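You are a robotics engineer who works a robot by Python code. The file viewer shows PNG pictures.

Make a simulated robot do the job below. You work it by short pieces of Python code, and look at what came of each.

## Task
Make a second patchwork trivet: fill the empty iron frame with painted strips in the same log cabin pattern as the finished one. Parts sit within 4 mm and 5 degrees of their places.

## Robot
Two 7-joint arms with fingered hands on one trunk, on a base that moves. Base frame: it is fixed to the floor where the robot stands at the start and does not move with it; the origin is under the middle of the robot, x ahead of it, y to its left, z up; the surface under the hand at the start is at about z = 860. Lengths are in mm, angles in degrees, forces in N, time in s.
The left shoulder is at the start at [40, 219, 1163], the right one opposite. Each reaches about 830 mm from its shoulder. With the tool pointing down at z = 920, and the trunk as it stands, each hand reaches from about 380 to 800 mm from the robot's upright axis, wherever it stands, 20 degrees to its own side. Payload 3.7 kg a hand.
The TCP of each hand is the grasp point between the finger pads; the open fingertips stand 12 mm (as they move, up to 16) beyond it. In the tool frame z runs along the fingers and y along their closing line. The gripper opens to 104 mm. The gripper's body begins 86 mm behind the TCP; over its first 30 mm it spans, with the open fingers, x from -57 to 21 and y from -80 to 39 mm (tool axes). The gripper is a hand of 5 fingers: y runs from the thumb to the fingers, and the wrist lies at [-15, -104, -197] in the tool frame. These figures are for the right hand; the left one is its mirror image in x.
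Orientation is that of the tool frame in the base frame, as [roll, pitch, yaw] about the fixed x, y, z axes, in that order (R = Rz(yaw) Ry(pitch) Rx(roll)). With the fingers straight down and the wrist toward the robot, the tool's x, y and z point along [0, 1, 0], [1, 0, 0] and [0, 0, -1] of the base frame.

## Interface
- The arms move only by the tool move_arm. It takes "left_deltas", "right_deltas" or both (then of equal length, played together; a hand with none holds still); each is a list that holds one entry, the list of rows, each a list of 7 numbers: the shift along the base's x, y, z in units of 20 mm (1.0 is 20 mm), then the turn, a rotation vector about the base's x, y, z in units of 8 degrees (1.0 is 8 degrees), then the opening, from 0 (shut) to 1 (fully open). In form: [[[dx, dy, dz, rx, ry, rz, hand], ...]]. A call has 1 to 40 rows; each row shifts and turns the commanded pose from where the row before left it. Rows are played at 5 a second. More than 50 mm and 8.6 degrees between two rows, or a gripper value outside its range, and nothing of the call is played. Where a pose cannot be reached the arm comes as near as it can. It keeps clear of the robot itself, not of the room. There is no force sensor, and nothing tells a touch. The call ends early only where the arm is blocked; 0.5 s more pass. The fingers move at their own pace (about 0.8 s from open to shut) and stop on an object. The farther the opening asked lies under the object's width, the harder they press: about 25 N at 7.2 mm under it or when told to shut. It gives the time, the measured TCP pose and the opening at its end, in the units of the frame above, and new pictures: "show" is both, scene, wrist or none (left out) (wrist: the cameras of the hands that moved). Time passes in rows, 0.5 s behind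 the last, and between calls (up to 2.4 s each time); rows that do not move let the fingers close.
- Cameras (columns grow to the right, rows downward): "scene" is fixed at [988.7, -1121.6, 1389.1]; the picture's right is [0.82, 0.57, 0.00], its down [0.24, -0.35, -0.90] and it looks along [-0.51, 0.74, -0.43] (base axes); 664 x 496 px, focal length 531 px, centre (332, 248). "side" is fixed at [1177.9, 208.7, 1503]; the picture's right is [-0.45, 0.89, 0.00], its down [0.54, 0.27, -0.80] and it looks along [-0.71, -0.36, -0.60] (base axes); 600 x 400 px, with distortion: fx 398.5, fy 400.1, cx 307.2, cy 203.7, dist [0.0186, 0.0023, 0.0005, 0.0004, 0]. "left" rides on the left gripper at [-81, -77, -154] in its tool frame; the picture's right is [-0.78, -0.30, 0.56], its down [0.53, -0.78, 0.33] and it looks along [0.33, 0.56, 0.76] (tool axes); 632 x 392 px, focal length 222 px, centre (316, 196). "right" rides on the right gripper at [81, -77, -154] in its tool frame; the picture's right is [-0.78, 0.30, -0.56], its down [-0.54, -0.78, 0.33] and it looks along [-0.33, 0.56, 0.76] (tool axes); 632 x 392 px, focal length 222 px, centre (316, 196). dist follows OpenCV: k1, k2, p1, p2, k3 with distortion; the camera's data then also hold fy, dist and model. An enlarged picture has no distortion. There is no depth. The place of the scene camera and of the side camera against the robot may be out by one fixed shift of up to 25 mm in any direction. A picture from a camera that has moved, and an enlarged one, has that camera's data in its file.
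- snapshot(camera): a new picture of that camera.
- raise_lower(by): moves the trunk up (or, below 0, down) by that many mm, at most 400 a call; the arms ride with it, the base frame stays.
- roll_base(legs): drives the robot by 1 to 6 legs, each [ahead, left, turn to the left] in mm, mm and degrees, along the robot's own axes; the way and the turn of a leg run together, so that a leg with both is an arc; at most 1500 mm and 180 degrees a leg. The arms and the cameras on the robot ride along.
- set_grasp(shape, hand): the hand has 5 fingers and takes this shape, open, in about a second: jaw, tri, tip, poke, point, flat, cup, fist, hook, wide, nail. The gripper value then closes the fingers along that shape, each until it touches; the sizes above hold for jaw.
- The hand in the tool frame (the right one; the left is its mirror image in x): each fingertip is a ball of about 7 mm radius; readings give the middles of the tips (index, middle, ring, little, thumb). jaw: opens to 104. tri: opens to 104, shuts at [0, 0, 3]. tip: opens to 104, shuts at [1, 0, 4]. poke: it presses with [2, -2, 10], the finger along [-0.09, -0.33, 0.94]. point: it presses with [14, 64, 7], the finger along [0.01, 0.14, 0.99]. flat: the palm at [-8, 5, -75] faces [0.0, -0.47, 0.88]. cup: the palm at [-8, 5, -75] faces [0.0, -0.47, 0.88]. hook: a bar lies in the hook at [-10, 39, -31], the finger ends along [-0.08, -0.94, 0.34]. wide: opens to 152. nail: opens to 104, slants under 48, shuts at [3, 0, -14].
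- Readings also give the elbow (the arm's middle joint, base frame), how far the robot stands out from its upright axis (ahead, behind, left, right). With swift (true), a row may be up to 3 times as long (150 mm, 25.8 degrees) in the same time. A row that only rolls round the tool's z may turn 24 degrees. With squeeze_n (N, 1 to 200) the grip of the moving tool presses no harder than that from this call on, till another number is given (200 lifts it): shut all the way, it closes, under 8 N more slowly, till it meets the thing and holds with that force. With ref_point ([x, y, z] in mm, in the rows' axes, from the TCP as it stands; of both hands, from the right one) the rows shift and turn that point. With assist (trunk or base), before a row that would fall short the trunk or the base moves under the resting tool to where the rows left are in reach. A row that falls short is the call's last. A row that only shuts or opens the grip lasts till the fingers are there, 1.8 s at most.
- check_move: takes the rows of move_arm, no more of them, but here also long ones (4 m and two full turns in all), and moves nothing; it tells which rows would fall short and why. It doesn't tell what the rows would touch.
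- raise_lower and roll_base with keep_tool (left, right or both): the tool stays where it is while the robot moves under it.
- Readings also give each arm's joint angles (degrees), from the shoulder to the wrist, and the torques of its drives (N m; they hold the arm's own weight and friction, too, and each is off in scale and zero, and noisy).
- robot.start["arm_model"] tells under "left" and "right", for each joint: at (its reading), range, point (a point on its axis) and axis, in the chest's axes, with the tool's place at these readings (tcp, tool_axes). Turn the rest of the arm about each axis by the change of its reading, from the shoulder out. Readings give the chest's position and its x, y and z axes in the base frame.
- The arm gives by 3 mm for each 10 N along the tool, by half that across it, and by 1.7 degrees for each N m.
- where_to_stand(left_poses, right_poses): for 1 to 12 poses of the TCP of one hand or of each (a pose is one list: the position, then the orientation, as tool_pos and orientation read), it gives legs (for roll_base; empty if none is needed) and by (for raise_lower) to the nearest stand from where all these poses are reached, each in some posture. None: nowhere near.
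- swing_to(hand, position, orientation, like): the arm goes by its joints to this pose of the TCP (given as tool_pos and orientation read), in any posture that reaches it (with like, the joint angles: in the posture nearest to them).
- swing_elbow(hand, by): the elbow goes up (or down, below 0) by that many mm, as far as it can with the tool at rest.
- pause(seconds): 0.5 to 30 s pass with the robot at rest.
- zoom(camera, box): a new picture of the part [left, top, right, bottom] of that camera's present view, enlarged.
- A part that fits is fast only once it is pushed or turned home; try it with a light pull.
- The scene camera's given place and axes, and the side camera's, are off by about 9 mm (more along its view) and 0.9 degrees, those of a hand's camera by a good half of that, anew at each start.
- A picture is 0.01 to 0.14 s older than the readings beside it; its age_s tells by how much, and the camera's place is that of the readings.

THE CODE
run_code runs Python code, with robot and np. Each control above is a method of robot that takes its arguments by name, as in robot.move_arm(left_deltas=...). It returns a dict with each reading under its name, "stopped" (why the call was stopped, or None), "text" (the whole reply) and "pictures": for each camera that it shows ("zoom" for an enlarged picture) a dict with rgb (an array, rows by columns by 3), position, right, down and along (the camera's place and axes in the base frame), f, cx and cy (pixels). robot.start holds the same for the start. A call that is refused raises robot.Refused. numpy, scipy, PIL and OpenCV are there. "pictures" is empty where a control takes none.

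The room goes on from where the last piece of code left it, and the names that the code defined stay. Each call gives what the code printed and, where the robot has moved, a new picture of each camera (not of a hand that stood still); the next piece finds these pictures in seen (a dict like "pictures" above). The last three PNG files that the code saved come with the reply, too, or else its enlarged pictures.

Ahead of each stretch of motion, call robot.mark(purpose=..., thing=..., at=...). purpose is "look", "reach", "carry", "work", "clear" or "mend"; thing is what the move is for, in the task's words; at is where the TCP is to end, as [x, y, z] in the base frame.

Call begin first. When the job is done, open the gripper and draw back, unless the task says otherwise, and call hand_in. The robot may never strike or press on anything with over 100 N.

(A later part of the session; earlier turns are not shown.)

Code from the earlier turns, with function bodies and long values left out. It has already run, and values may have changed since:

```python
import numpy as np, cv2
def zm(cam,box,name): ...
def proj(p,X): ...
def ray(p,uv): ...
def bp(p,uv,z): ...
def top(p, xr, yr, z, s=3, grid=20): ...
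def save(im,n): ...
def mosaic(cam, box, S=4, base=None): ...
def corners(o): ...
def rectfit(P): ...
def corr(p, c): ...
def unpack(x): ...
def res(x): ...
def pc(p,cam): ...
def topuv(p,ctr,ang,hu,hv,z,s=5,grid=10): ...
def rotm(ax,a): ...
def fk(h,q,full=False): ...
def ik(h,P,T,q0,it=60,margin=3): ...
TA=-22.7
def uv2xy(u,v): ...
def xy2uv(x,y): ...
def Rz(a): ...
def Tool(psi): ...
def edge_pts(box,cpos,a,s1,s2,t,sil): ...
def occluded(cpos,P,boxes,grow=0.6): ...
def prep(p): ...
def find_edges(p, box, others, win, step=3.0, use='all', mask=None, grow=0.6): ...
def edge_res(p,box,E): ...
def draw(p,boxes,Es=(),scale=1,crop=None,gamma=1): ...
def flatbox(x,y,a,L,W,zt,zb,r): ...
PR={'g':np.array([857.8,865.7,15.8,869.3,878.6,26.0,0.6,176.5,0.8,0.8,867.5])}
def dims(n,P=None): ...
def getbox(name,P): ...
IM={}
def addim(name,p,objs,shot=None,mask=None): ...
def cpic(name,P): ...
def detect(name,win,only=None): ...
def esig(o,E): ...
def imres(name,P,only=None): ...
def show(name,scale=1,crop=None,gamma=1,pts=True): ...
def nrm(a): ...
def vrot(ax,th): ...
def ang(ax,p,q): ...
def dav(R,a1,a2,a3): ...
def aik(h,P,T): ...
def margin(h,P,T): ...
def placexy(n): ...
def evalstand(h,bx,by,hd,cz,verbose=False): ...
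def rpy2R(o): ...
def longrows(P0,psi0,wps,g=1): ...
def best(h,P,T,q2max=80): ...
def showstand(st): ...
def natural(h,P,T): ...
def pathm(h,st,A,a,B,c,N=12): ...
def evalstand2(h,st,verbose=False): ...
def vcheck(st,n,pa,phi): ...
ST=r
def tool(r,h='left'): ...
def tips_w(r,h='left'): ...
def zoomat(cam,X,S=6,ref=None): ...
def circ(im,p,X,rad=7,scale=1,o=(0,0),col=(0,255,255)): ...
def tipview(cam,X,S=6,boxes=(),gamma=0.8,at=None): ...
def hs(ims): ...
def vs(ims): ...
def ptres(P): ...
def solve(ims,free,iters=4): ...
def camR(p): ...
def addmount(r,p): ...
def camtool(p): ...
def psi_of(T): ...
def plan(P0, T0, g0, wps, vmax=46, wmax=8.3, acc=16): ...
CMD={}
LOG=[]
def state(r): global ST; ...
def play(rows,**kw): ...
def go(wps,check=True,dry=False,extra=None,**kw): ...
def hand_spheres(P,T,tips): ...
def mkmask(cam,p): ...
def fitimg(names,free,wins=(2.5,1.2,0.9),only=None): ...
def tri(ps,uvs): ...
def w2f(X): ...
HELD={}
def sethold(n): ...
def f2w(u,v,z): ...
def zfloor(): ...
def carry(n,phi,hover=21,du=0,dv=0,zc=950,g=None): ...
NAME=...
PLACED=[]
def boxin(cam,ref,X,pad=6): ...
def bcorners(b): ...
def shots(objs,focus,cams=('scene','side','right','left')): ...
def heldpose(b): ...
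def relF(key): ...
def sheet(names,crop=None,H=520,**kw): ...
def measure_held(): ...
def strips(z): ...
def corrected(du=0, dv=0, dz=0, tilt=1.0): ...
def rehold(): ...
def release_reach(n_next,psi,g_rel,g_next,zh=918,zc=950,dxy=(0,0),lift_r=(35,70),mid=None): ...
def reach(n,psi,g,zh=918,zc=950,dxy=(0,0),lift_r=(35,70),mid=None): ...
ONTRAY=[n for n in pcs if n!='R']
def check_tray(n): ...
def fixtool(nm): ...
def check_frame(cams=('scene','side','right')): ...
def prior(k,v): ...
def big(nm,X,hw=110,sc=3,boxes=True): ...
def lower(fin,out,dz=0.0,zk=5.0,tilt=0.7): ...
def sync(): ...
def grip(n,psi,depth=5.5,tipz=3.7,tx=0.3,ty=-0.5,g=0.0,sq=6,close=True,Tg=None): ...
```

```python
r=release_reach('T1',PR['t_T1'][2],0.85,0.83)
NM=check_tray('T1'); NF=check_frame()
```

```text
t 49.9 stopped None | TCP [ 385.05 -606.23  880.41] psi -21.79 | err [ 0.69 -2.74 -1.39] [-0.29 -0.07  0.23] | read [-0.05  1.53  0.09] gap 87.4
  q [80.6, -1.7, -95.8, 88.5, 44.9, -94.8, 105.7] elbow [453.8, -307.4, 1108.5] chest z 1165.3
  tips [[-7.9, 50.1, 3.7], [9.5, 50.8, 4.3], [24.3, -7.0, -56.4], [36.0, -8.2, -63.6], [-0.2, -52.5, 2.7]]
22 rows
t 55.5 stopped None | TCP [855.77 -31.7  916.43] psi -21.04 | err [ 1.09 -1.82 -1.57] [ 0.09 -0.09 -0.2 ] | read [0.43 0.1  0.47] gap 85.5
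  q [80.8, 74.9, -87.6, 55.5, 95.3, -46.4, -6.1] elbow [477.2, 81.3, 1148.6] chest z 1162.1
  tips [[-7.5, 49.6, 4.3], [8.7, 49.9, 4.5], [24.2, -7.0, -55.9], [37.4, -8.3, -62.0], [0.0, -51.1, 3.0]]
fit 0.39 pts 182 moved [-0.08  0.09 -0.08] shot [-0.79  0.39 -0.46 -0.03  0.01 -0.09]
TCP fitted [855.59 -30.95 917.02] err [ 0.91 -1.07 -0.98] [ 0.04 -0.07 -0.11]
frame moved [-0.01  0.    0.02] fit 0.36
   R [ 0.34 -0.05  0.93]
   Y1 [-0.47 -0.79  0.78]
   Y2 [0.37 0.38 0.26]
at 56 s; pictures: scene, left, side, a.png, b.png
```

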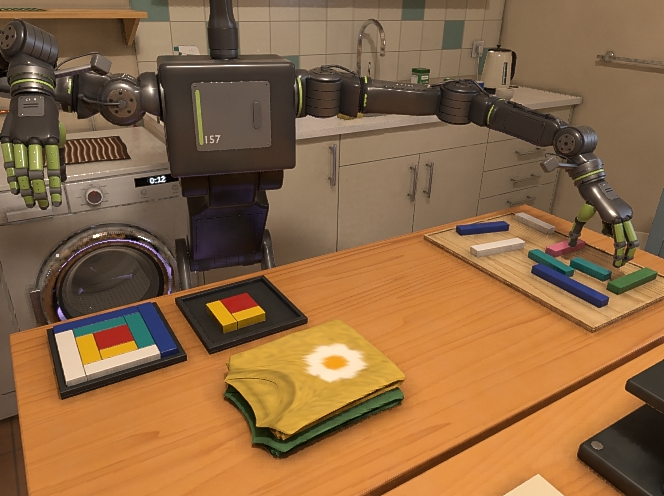

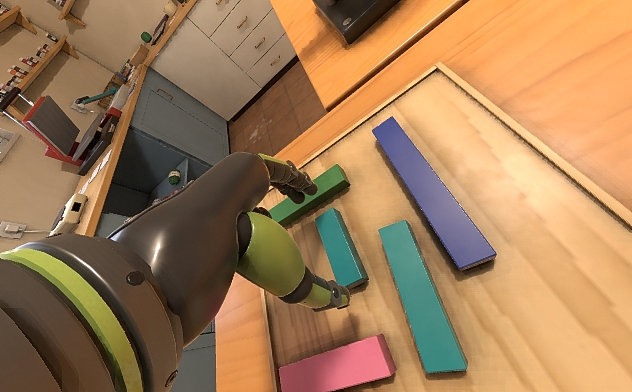

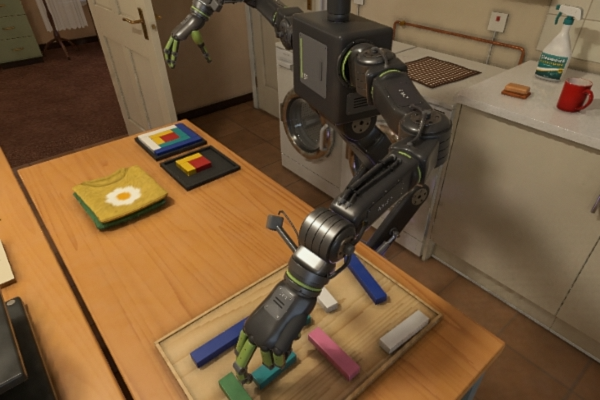

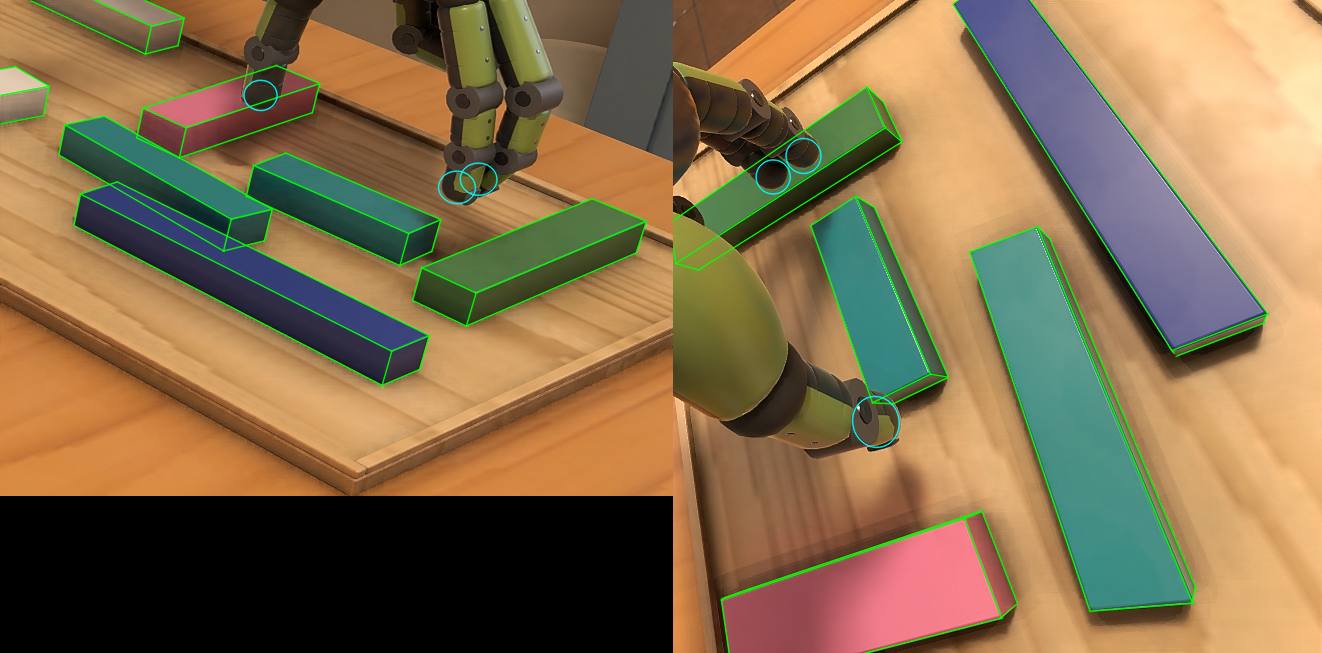

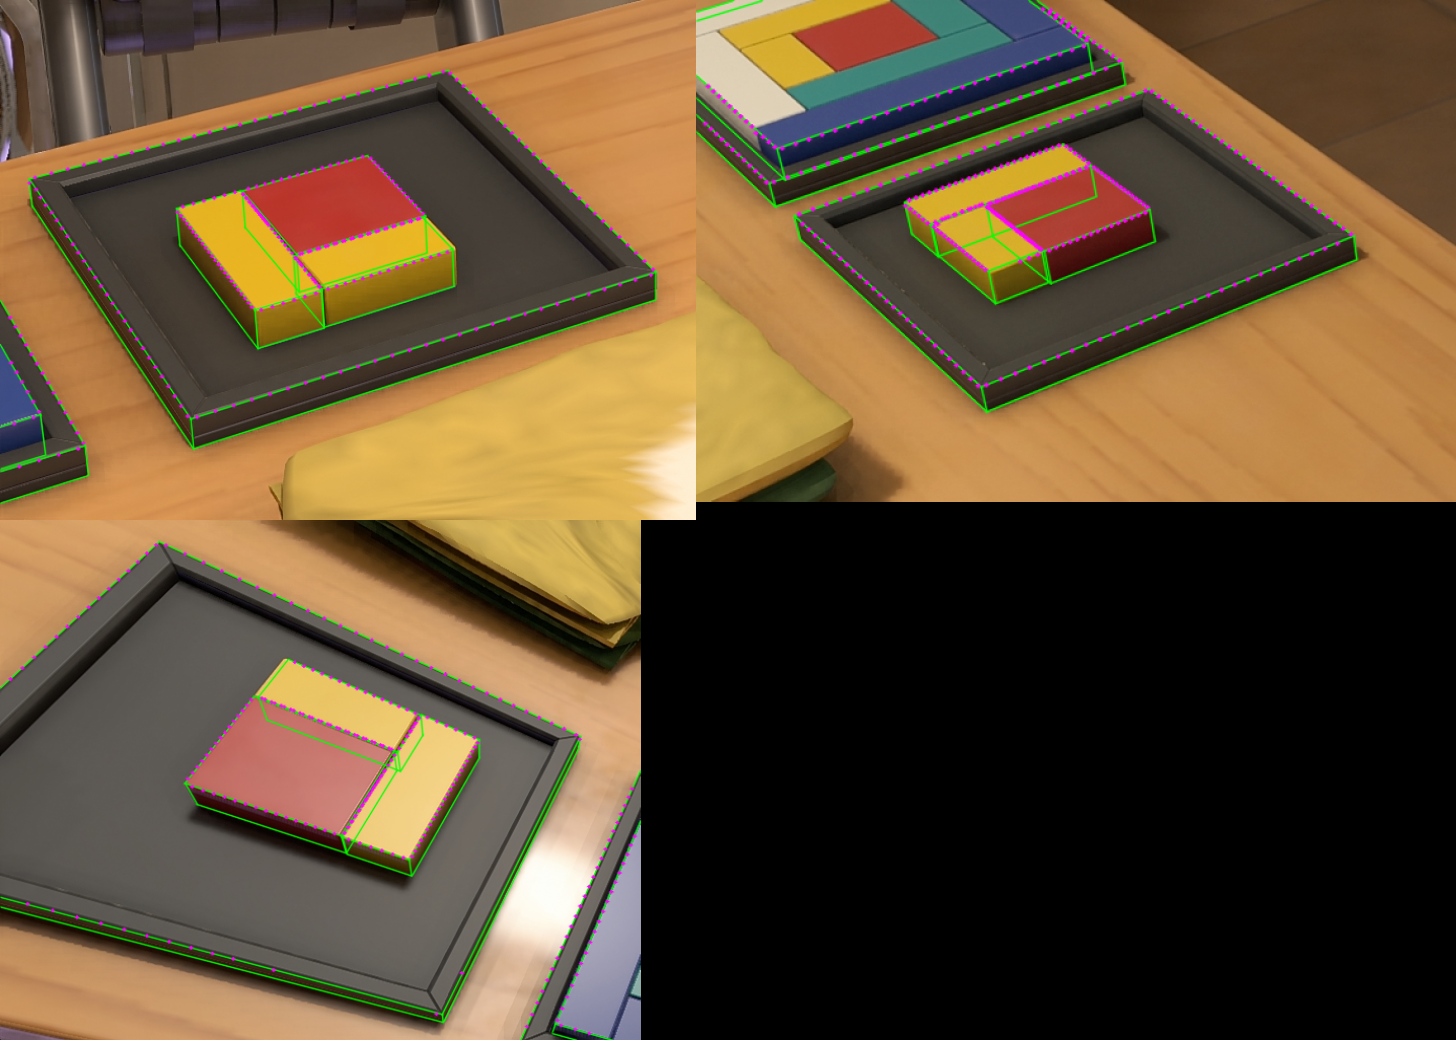

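```python
def near_other(P,boxes,d=2.5):
    m=np.zeros(len(P),bool)
    for c,R,h,r in boxes: m|=(np.abs((P-c)@R)<h+d).all(1)
    return m
def detect(name,win,only=None):
    I=IM[name]; p=cpic(name,PR); B={o:getbox(o,PR) for o in I['objs']}
    I['E']=[] if only is None else [(o,E) for o,E in I['E'] if o not in only]
    for o in I['objs']:
        if only is not None and o not in only: continue
        oth=[B[k] for k in B if k!=o and k not in('tray','F','F0')]
        use={'F':'top','F0':'top','tray':'topsil','Q':'top'}.get(o,'top' if o[:2]=='f_' else 'all')
        m0=I['mask'] or (lambda uv,P:np.ones(len(P),bool))
        if o[:2] in('f_','h_'):
            nb=[B[k] for k in B if k!=o and k[:2] in('f_','h_')]
            def rimhid(P):
                # below the rim's top and seen across it
                c=p['position']; t=(PR['g'][3]-c[2])/(P[:,2]-c[2]); q=w2f(c+t[:,None]*(P-c))
                return (P[:,2]<PR['g'][3]+0.5)&(np.abs(q[:,:2]).max(1)>77.5)
            for seam in(False,True):
                mk=lambda uv,P:m0(uv,P)&(near_other(P,nb,2.0)==seam)&~rimhid(P)
                for E in find_edges(p,B[o],oth,min(win,1.2) if seam else win,step=3,use='top' if seam else use,mask=mk,grow=-0.3 if seam else 0.4):
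                    E['seam']=seam; I['E'].append((o,E))
        else:
            for E in find_edges(p,B[o],oth,win,step=3 if o[:2]=='t_' else 6,use=use,mask=I['mask']): I['E'].append((o,E))
def esig(o,E):
    s=np.hypot(0.12,0.45/E['sc'])
    if not E['sil']: s=s*(4 if o in('F','F0') else 2)
    if E['bottom']: s=s*2
    if E.get('seam'): s=np.maximum(s,0.9)*1.5
    return s*max(1,np.sqrt(len(E['t'])/5))
def fitframe(names):
    sh=['shot_'+IM[m]['shot'] for m in names if IM[m]['shot']]
    m,sd=fitimg(names,sh+['f_'+m for m in PLACED],wins=(2.5,2.0,1.0))
    for n in PLACED: print('  ',n,relF('f_'+n)[[0,1,3]])
def check_frame(cams=('scene','side','right')):
    objs=['F','F0','Q']+['f_'+m for m in PLACED]
    names=shots(objs,['F'],cams); sh=['shot_'+IM[m]['shot'] for m in names if IM[m]['shot']]
    for m in names: detect(m,2.0,['F','F0','Q'])
    F=PR['F'].copy(); solve(names,sh+['F'],3); dF=PR['F']-F
    if np.abs(dF[:2]).max()<0.4 and abs(dF[2])<0.2: PR['F']=F
    print('frame moved',dF); fitframe(names)
    save(sheet(names),'b'); return names
fitframe(NF)
grip('T1',PR['t_T1'][2],depth=5,ty=0.3)
if 70<ST['left_finger_gap']<78:
    ONTRAY.remove('T1'); r=carry('T1',-90,du=-2.5); NM=measure_held()
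```

```text
R [0.02 0.11 0.76]
   Y1 [-0.33  0.6   0.69]
   Y2 [0.42 0.12 0.34]
5 rows
t 57.6 stopped None | TCP [853.16 -29.51 884.74] psi -20.39 | err [-1.05  0.46  0.27] [ 0.13 -0.    0.54] | read [ 1.64 -1.79  0.46] gap 74.7
  q [76.1, 74.1, -87.8, 54.4, 97.3, -41.8, -6.4] elbow [480.1, 80.8, 1139.2] chest z 1162.1
  tips [[-9.0, 44.6, 4.1], [8.8, 44.5, 4.0], [24.2, -7.0, -55.9], [36.2, -8.0, -62.6], [0.3, -43.5, 2.8]]
in hand [0.3 0.3 7. ]
22 rows
t 63.1 stopped None | TCP [ 345.31 -562.23  903.49] psi -112.11 | err [0.36 0.49 0.81] [-0.08 -0.19  0.4 ] | read [-0.61 -0.07 -0.79] gap 73.6
  q [81.0, 20.7, -91.2, 102.1, 76.1, -50.6, 7.4] elbow [515.5, -201.4, 1116.3] chest z 1163.5
  tips [[-9.2, 44.4, 4.0], [8.9, 44.9, 4.0], [25.2, -5.2, -64.3], [37.2, -5.2, -70.8], [0.3, -43.5, 2.8]]
fit 0.31 pose-pred [-0.11 -1.59 -1.51 -0.3  -0.68  0.26] sd [0.09 0.09 0.09 0.14 0.37 0.18]
{'shot_right13': array([-0.39,  0.48, -0.3 ,  0.04, -0.04, -0.03]), 'shot_left13': array([-0.35,  0.52,  0.98,  0.02,  0.04, -0.06])}
rel. to its place (u,v,z,yaw,tilt u,tilt v): [-1.82 -0.92 20.3   0.1   0.25  0.47]
at 63 s; pictures: scene, left, side, a.png
```

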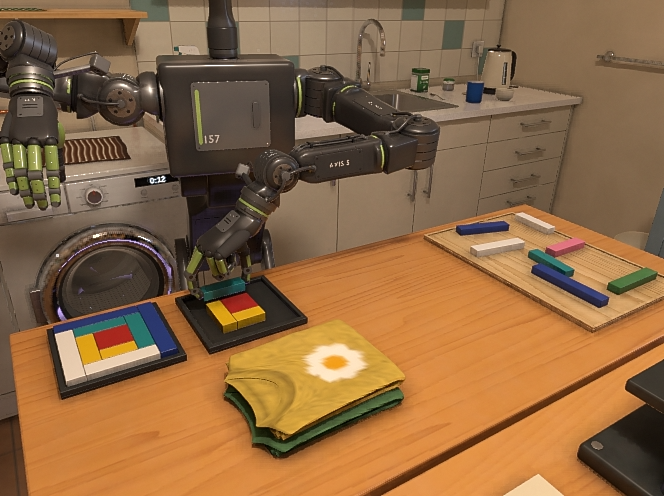

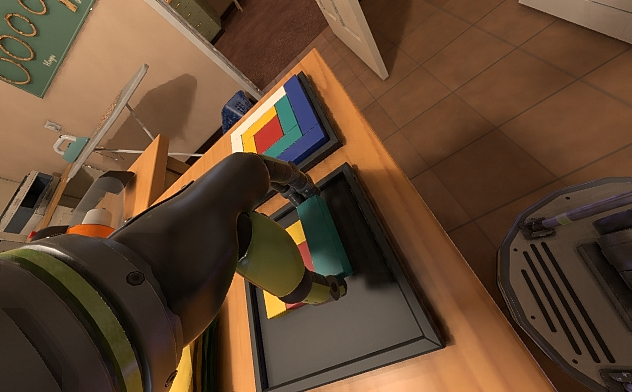

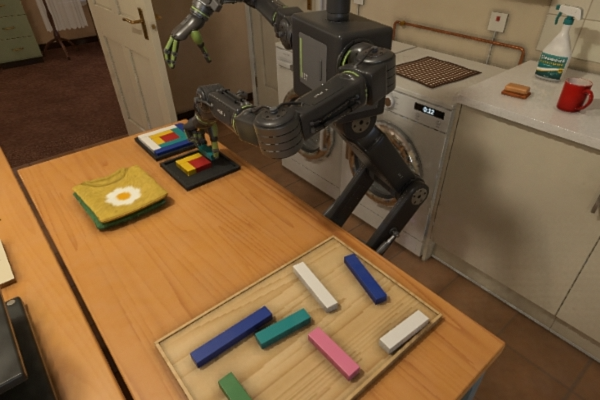

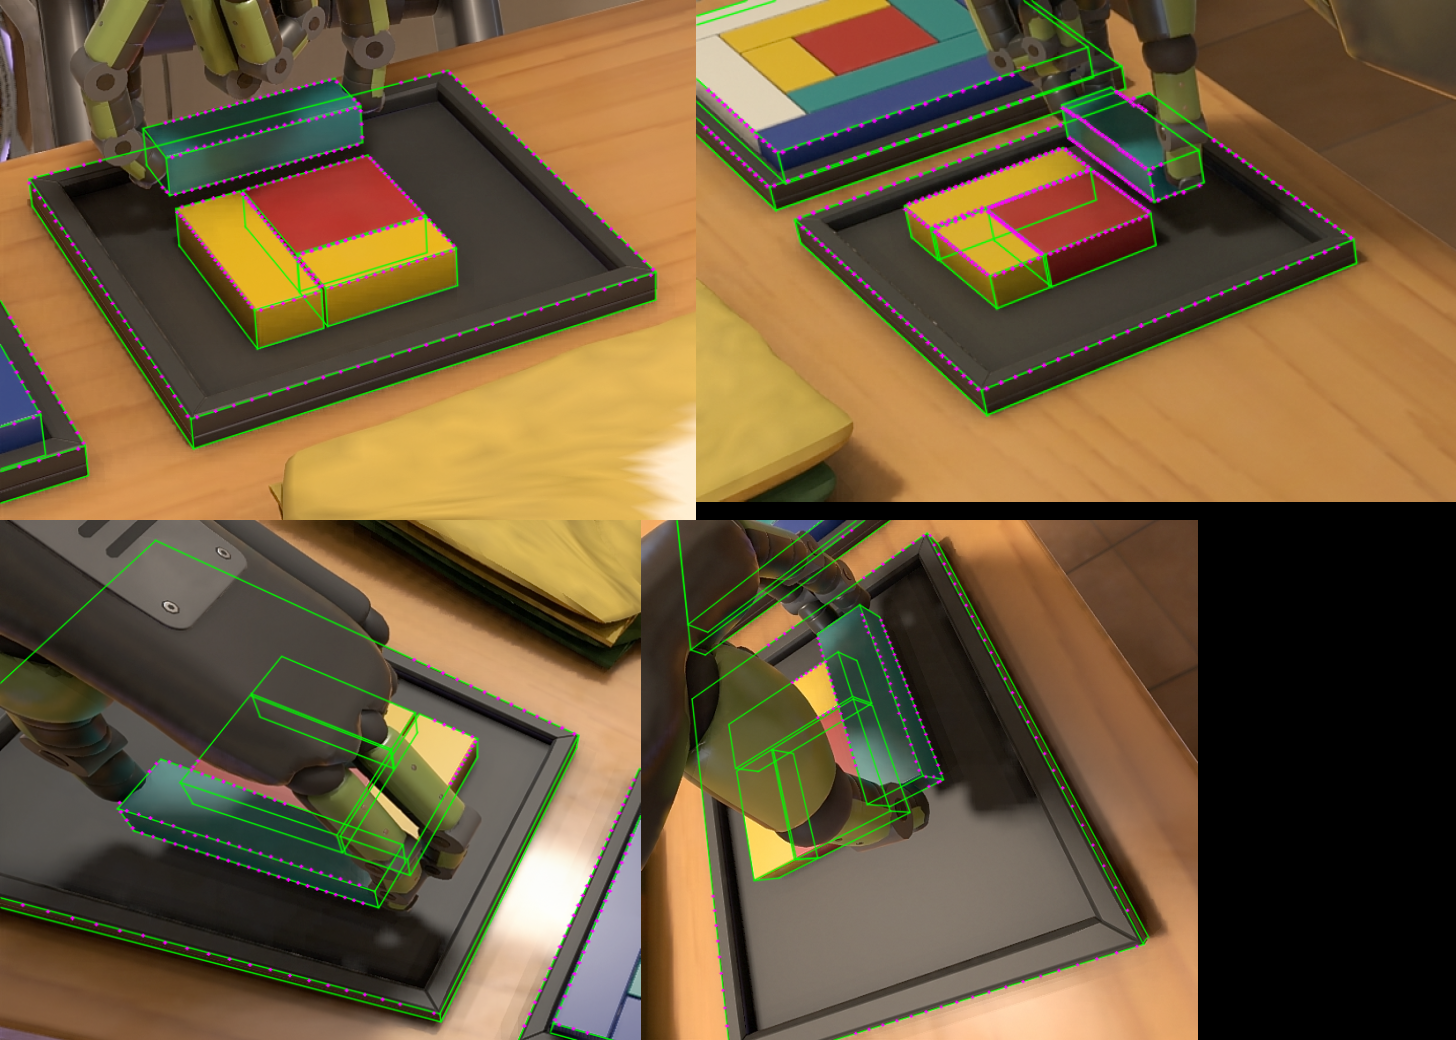

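```python
r=lower((0.2,-0.1),(-1.8,0),dz=0.2); NM=measure_held()
```

```text
5 rows
t 64.5 stopped None | TCP [ 346.75 -562.34  883.35] psi -112.06 | err [-0.35  0.36  0.77] [0.16 0.1  0.54] | read [-0.05 -0.26 -1.85] gap 73.6
  q [79.5, 20.6, -93.2, 100.9, 74.6, -48.2, 6.8] elbow [515.8, -202.3, 1105.1] chest z 1166.6
  tips [[-9.2, 44.4, 4.0], [8.9, 44.9, 4.0], [25.2, -5.2, -64.3], [37.2, -5.2, -70.8], [0.3, -43.5, 2.8]]
fit 0.27 pose-pred [ 0.94  0.07  0.43 -0.14  0.19 -0.26] sd [0.11 0.11 0.11 0.18 0.48 0.23]
{'shot_right14': array([-0.35,  0.25, -0.19, -0.01, -0.05, -0.02]), 'shot_left14': array([-0.79,  1.3 ,  1.09, -0.01,  0.03, -0.01])}
rel. to its place (u,v,z,yaw,tilt u,tilt v): [ 0.39 -0.05  0.58  0.   -0.07  0.31]
at 65 s; pictures: scene, left, side, a.png
```

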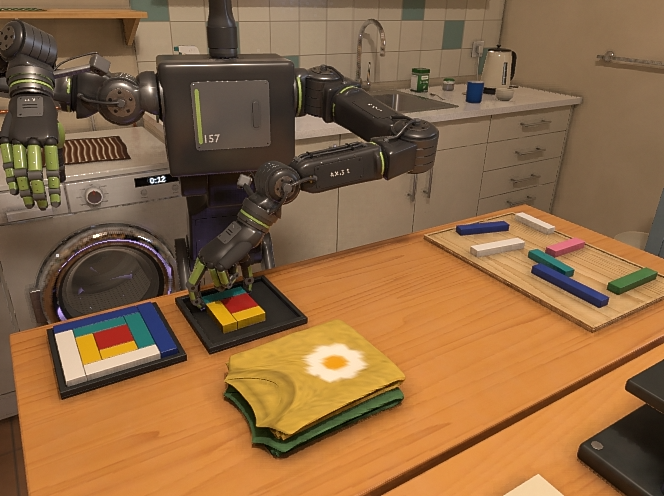

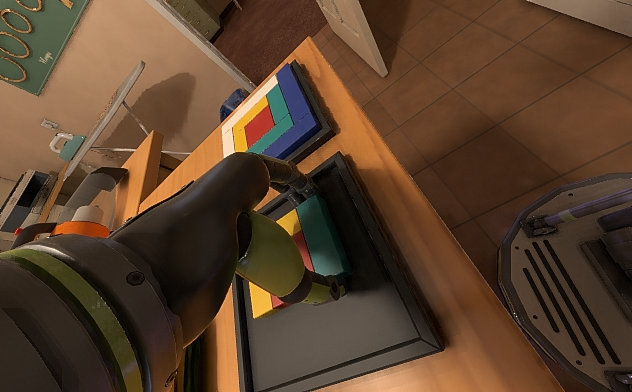

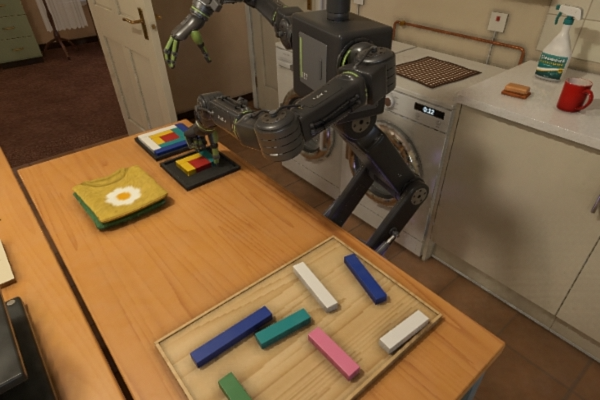

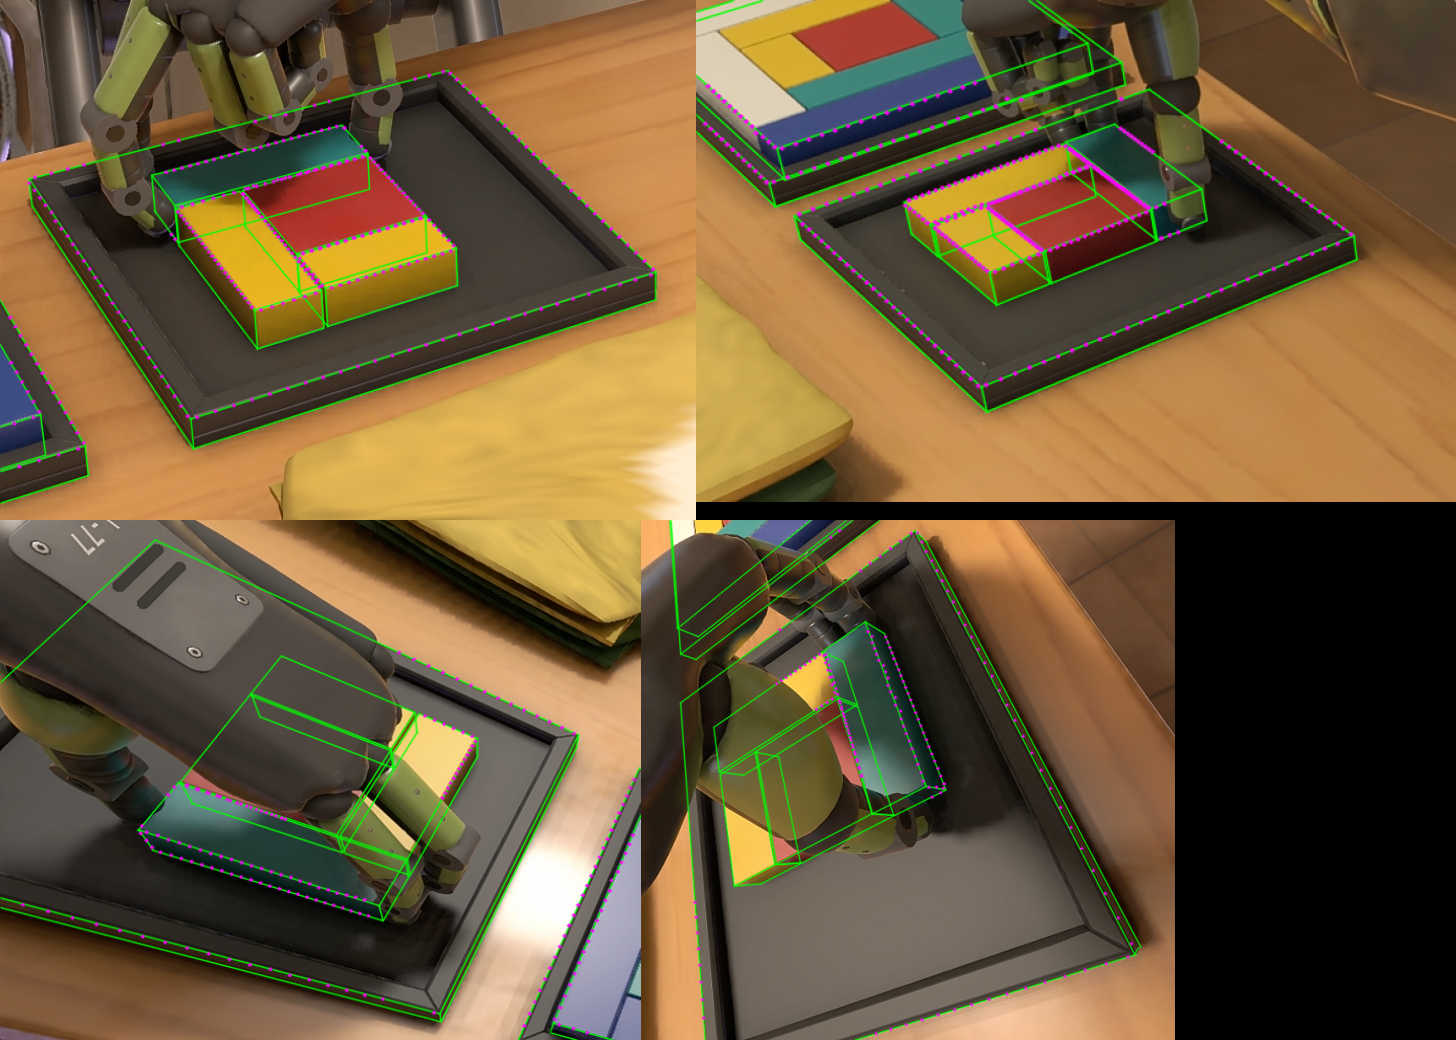

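```python
def release(g_rel):
    n=HELD['n']; e=PR[HELD['key']]; PR['f_'+n]=np.array([e[0],e[1],e[3]])
    if n not in PLACED: PLACED.append(n)
    robot.mark(purpose='clear',thing=NAME[n],at=(CMD['P']+[0,0,45]).round().tolist())
    return [[0,0,0,0,0,0,g_rel]]
row=release(0.85)
rows,S=plan(CMD['P'],CMD['T'],0.85,[dict(p=CMD['P']+[0,0,45],v=25)])
play(np.vstack([row,rows]))
robot.mark(purpose='reach',thing=NAME['T2'],at=[*PR['t_T2'][:2].round().tolist(),882])
r=robot.set_grasp(shape='wide',hand='left'); CMD['g']=1.0; print(r['left_fingertips'],r['left_finger_gap'])
x,y,a=PR['t_T2']; P0=CMD['P']
r=go([dict(p=[P0[0]+45,P0[1]+55,948],r=40),dict(p=[x,y,948],T=Tool(a),g=0.77,r=(90,28)),dict(p=[x,y,914],v=25)])
NM=check_tray('T2'); NF=check_frame()
```

```text
t 66.8 stopped None | TCP [ 347.63 -562.03  927.1 ] psi -112.10 | err [ 0.53  0.66 -0.48] [ 0.22 -0.03  0.5 ] | read [ 0.07 -0.67  1.2 ] gap 88.1
  q [83.6, 21.0, -89.8, 102.6, 79.1, -52.4, 7.1] elbow [519.0, -203.0, 1132.2] chest z 1166.6
  tips [[-9.0, 50.7, 4.1], [8.1, 51.7, 4.2], [24.7, -6.7, -54.7], [35.7, -8.2, -62.1], [-0.6, -53.7, 2.8]]
[[-6.2, 81.8, -14.1], [11.1, 81.4, -12.0], [29.4, 77.3, -12.5], [45.6, 69.2, -28.7], [1.4, -82.2, -14.3]] 151.6
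19 rows
t 72.5 stopped None | TCP [782.   -54.36 912.55] psi -29.82 | err [ 0.61 -0.79 -1.45] [ 0.   -0.16  0.12] | read [-0.3   0.26  2.05] gap 118.8
  q [72.5, 86.8, -81.3, 79.6, 91.6, -43.9, -1.6] elbow [435.5, 136.0, 1155.1] chest z 1164.0
  tips [[-5.2, 64.9, -0.6], [10.9, 66.7, 0.4], [27.3, 65.5, -3.4], [43.1, 63.0, -24.6], [0.4, -65.9, -2.6]]
fit 0.39 pts 208 moved [-0.07  0.07 -0.08] shot [-0.97  0.14 -0.61  0.05 -0.08  0.05]
TCP fitted [782.44 -53.74 913.7 ] err [ 1.05 -0.18 -0.3 ] [ 0.03 -0.25  0.08]
frame moved [-0.02 -0.06  0.03]
   R [0.58 0.07 0.69]
   Y1 [-0.24  0.59  0.69]
   Y2 [0.68 0.12 0.36]
   T1 [0.46 0.53 0.25]
at 73 s; pictures: scene, left, side, a.png, b.png
```

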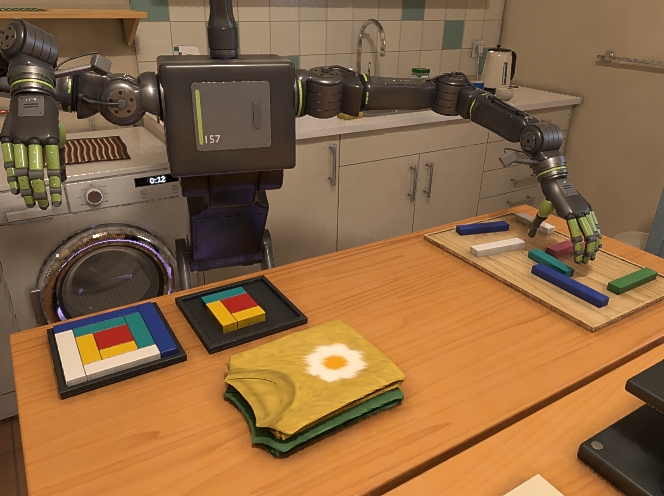

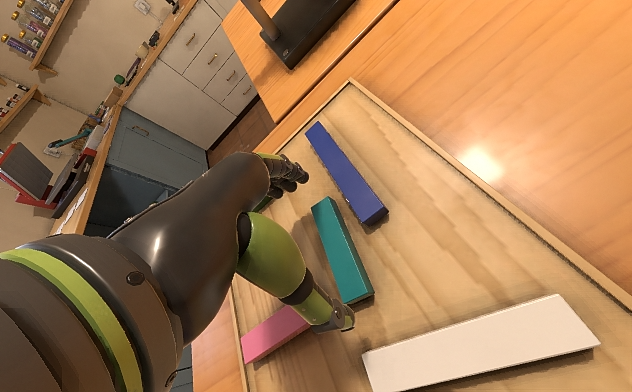

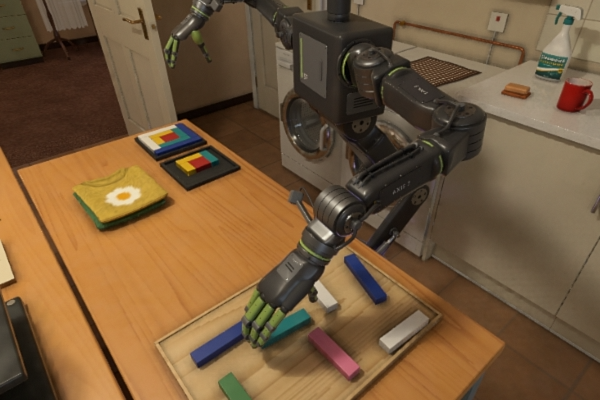

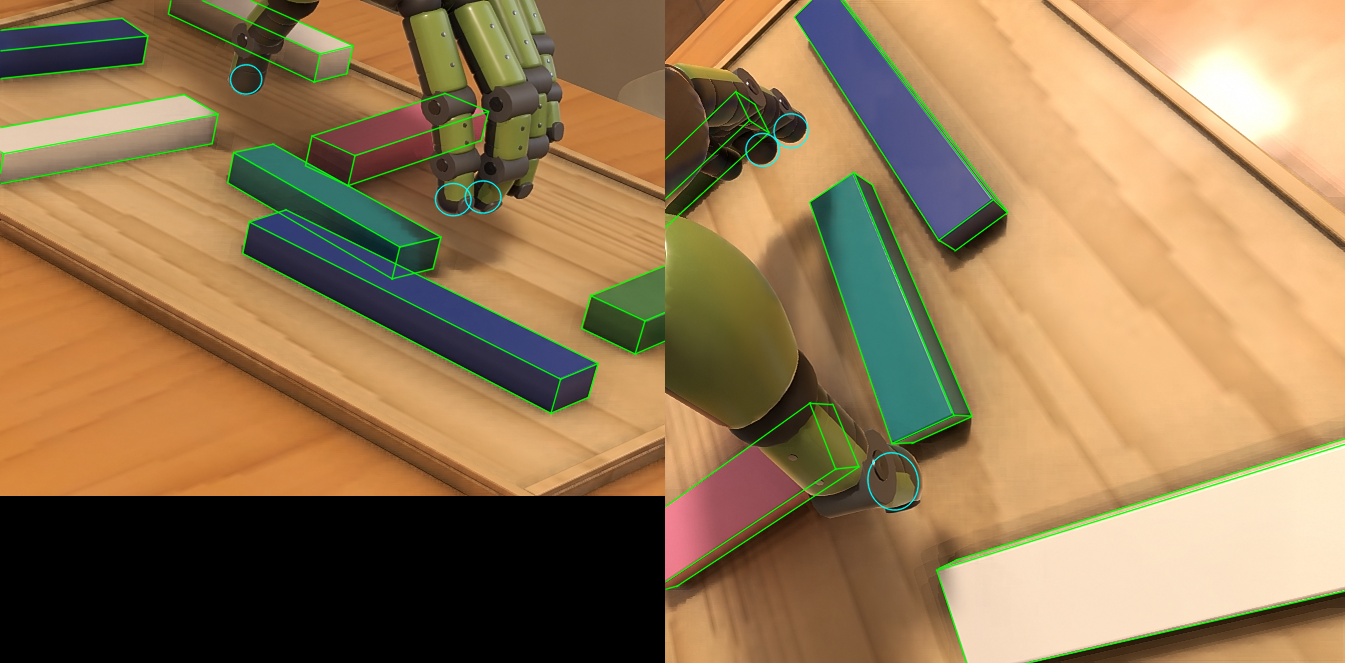

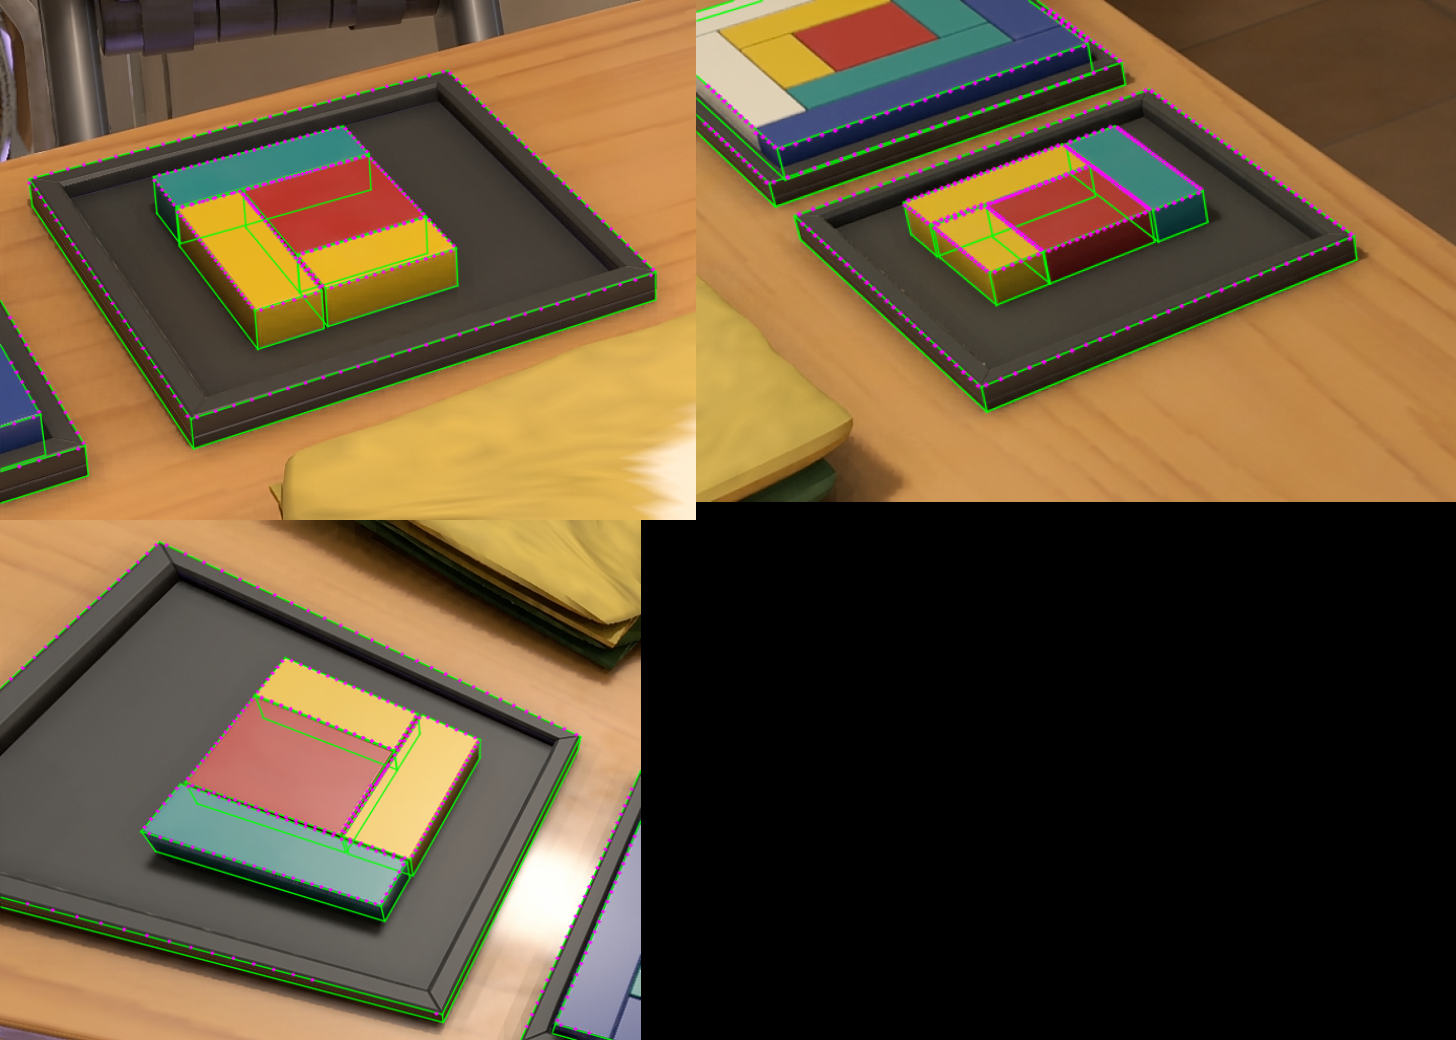

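```python
grip('T2',PR['t_T2'][2],depth=5.5,tipz=2.8,tx=2.2,ty=0,g=0.0,sq=6)
X=ST['P']+np.array(ST['left_fingertips'])@ST['T'].T
save(hs([tipview('scene',X[[0,1,2,4]],boxes=[getbox('t_T2',PR)],at=X[[0,4]]),tipview('left',X[[0,1,2,4]],2.2,boxes=[getbox('t_T2',PR)])]),'b')
```

```text
5 rows
t 74.7 stopped None | TCP [780.98 -56.03 883.68] psi -29.96 | err [ 0.76 -0.63  0.61] [0.   0.31 0.06] | read [-0.88  0.03  0.22] gap 99.6
  q [69.2, 85.6, -82.9, 78.4, 92.5, -39.5, -1.9] elbow [438.4, 130.1, 1150.2] chest z 1164.0
  tips [[-6.0, 58.1, 3.6], [10.6, 57.8, 3.5], [26.6, 53.4, 0.3], [42.7, 53.3, -16.8], [0.3, -59.3, 1.6]]
in hand [ 2.2 -0.   5.6]
at 75 s; pictures: scene, left, side, b.png
```

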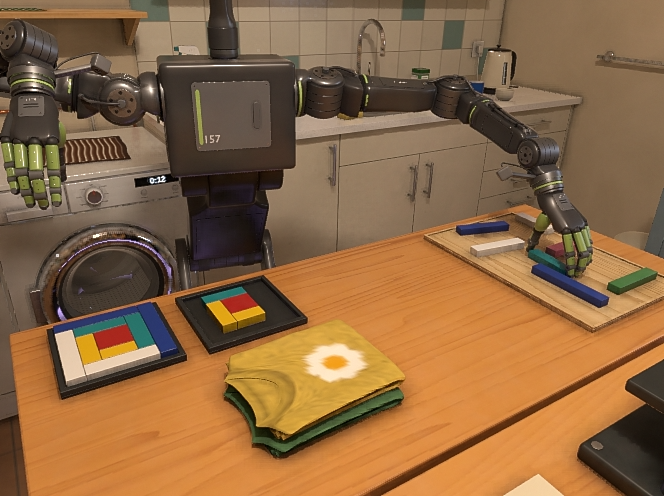

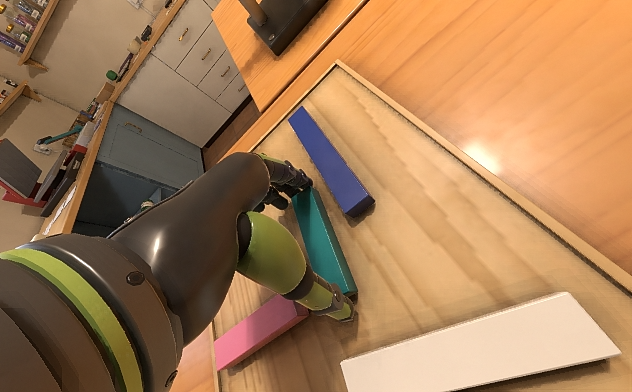

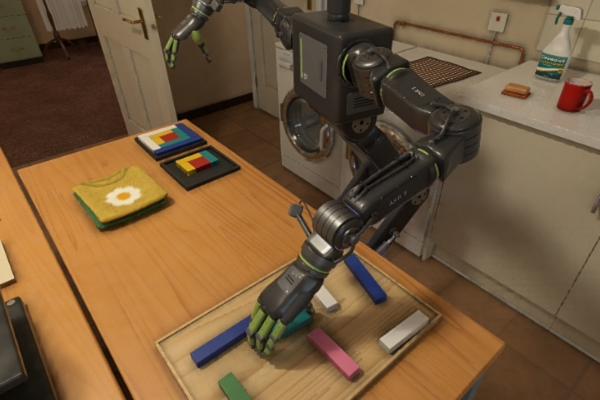

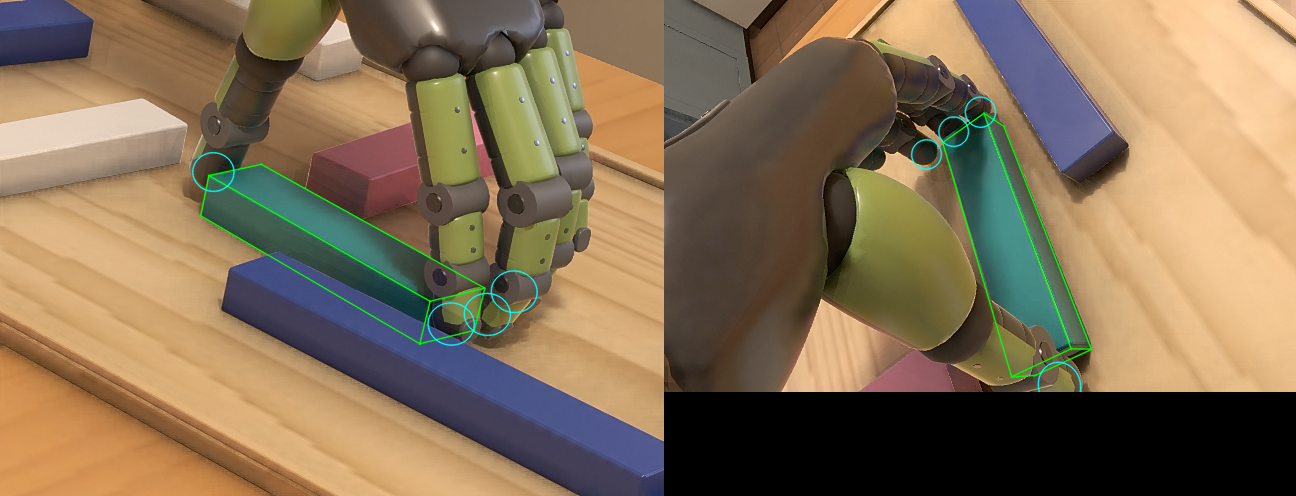

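```python
ONTRAY.remove('T2'); r=carry('T2',0,dv=4.0); NM=measure_held()
```

```text
19 rows
t 79.8 stopped None | TCP [ 403.95 -531.38  902.13] psi -22.45 | err [-0.15 -2.13  0.85] [-0.07 -0.06  0.05] | read [-0.55  0.88  0.27] gap 0.0
  q [81.2, 11.9, -93.5, 108.1, 45.1, -100.1, 107.9] elbow [496.6, -247.2, 1116.8] chest z 1163.6
  tips [[-6.8, 5.1, 4.0], [10.9, 3.3, 3.8], [28.1, 4.3, -0.1], [41.7, 4.9, -11.7], [0.3, -3.6, 3.4]]
fit 0.29 pose-pred [-1.56  1.98  0.8  -1.21  4.94 -1.17] sd [0.16 0.12 0.11 0.12 0.47 0.15]
{'shot_right17': array([ 0.25,  0.48, -0.21,  0.15, -0.03,  0.  ]), 'shot_left17': array([-0.57,  1.08, -0.01, -0.06,  0.01, -0.  ])}
rel. to its place (u,v,z,yaw,tilt u,tilt v): [-1.51  3.2  22.64 -1.21  4.87 -1.35]
at 80 s; pictures: scene, left, side, a.png
```

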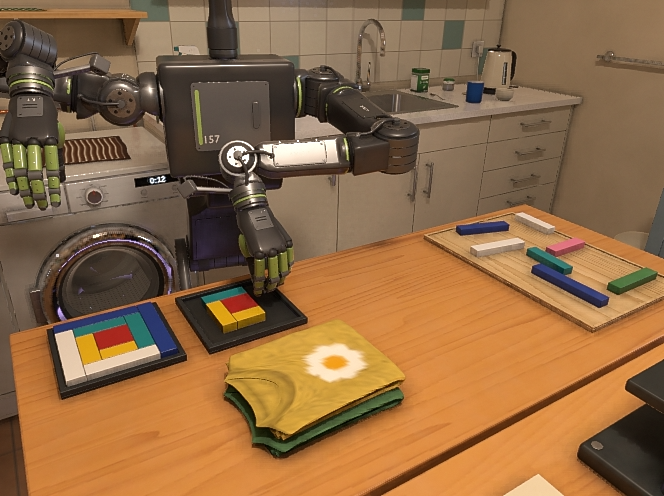

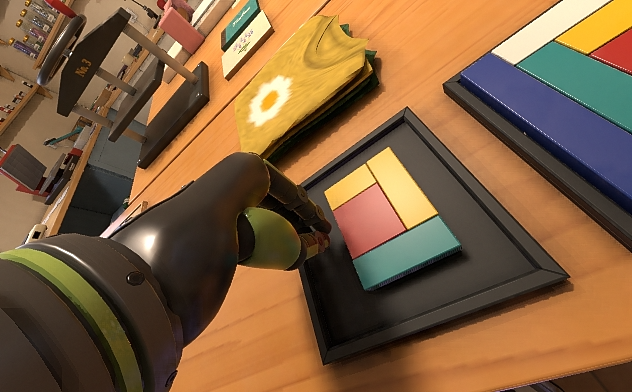

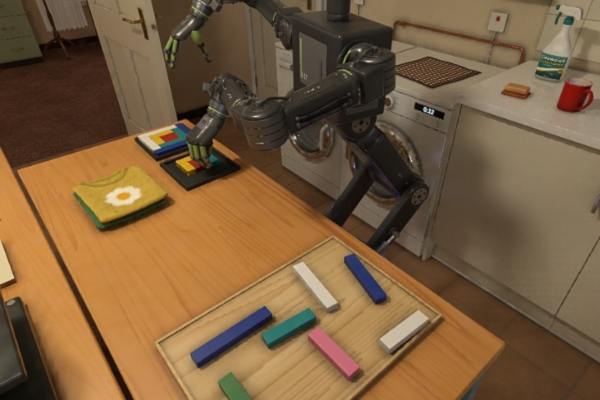

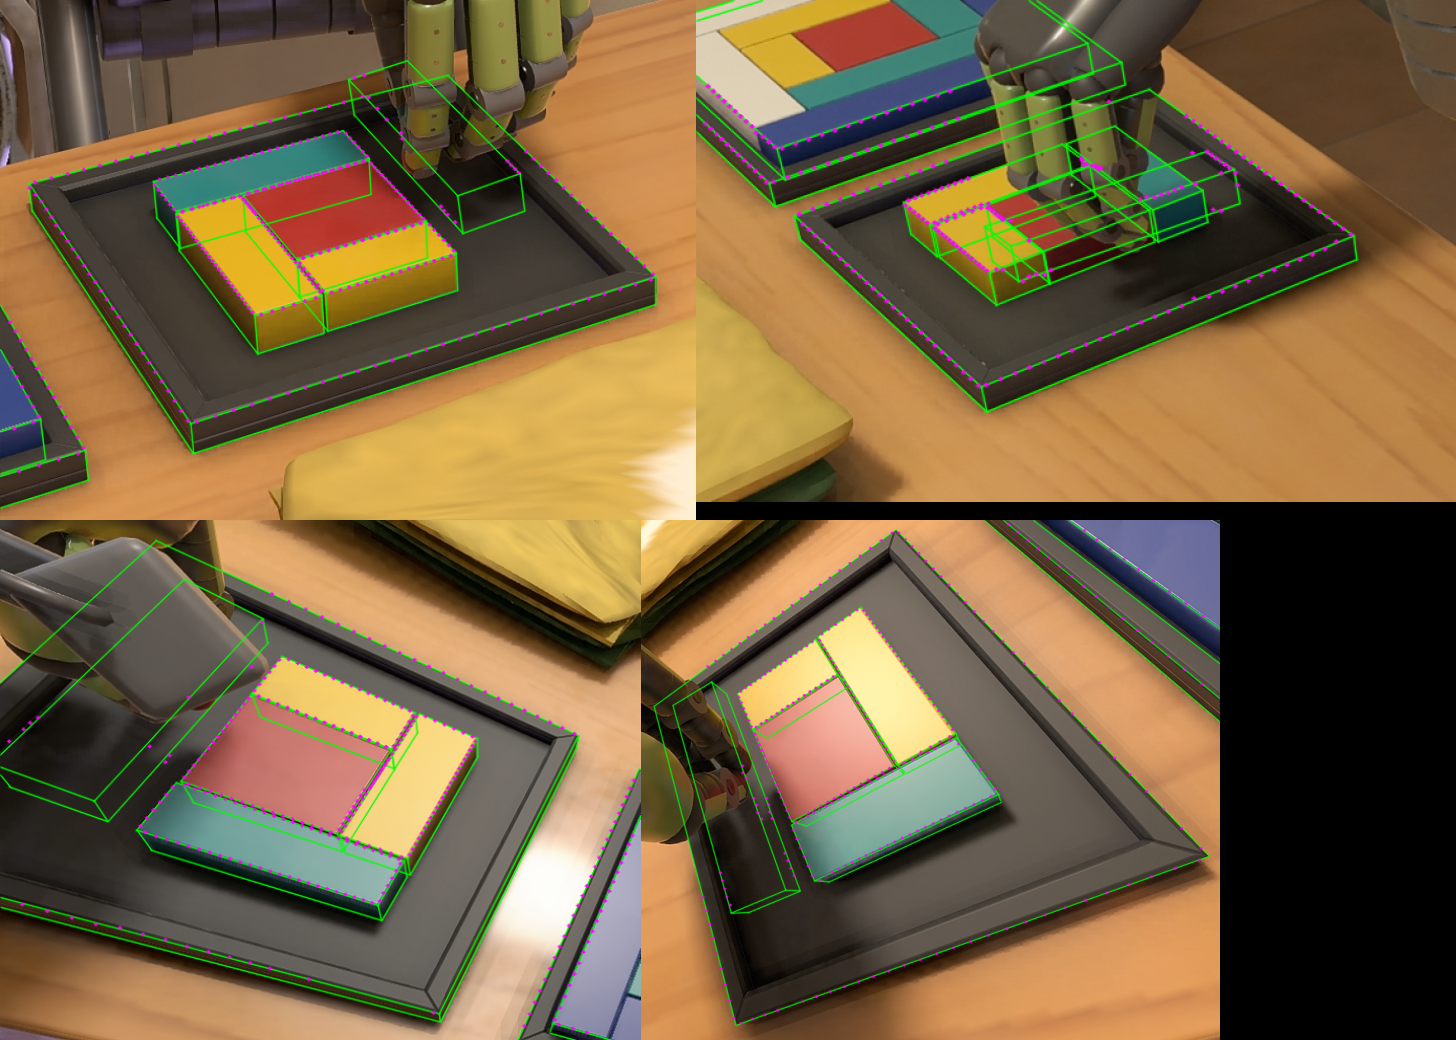

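```python
ONTRAY.append('T2')
objs=['t_'+m for m in ONTRAY]; old=PR['t_T2'].copy()
PR['tray']=np.array([old[0],old[1],TA,200,200]); names=shots(objs,['tray'],('scene','side')); PR.pop('tray')
save(hs([show(n,1,pts=False) for n in names]),'a')
for w in(8,5,3,1.5,1):
    for n in names: detect(n,w,['t_T2'])
    solve(names,['t_T2'],3)
print(PR['t_T2'],(PR['t_T2']-old)[:2]@Rz(old[2])[:2,:2],PR['t_T2'][2]-old[2])
save(hs([show(n,1,pts=True) for n in names]),'b')
for l in LOG[-6:]: print(l[5],l[7],l[6][[0,1,2,4]].tolist())
X=ST['P']+np.array(ST['left_fingertips'])@ST['T'].T
```

```text
[778.91 -45.88 -28.91] [-5.9  5.4] 1.1077307940994245
73.6 tri [[-9.2, 44.4, 4.0], [8.9, 44.9, 4.0], [25.2, -5.2, -64.3], [0.3, -43.5, 2.8]]
73.6 tri [[-9.2, 44.4, 4.0], [8.9, 44.9, 4.0], [25.2, -5.2, -64.3], [0.3, -43.5, 2.8]]
88.1 tri [[-9.0, 50.7, 4.1], [8.1, 51.7, 4.2], [24.7, -6.7, -54.7], [-0.6, -53.7, 2.8]]
118.8 wide [[-5.2, 64.9, -0.6], [10.9, 66.7, 0.4], [27.3, 65.5, -3.4], [0.4, -65.9, -2.6]]
99.6 wide [[-6.0, 58.1, 3.6], [10.6, 57.8, 3.5], [26.6, 53.4, 0.3], [0.3, -59.3, 1.6]]
0.0 wide [[-6.8, 5.1, 4.0], [10.9, 3.3, 3.8], [28.1, 4.3, -0.1], [0.3, -3.6, 3.4]]
at 80 s; pictures: a.png, b.png
```

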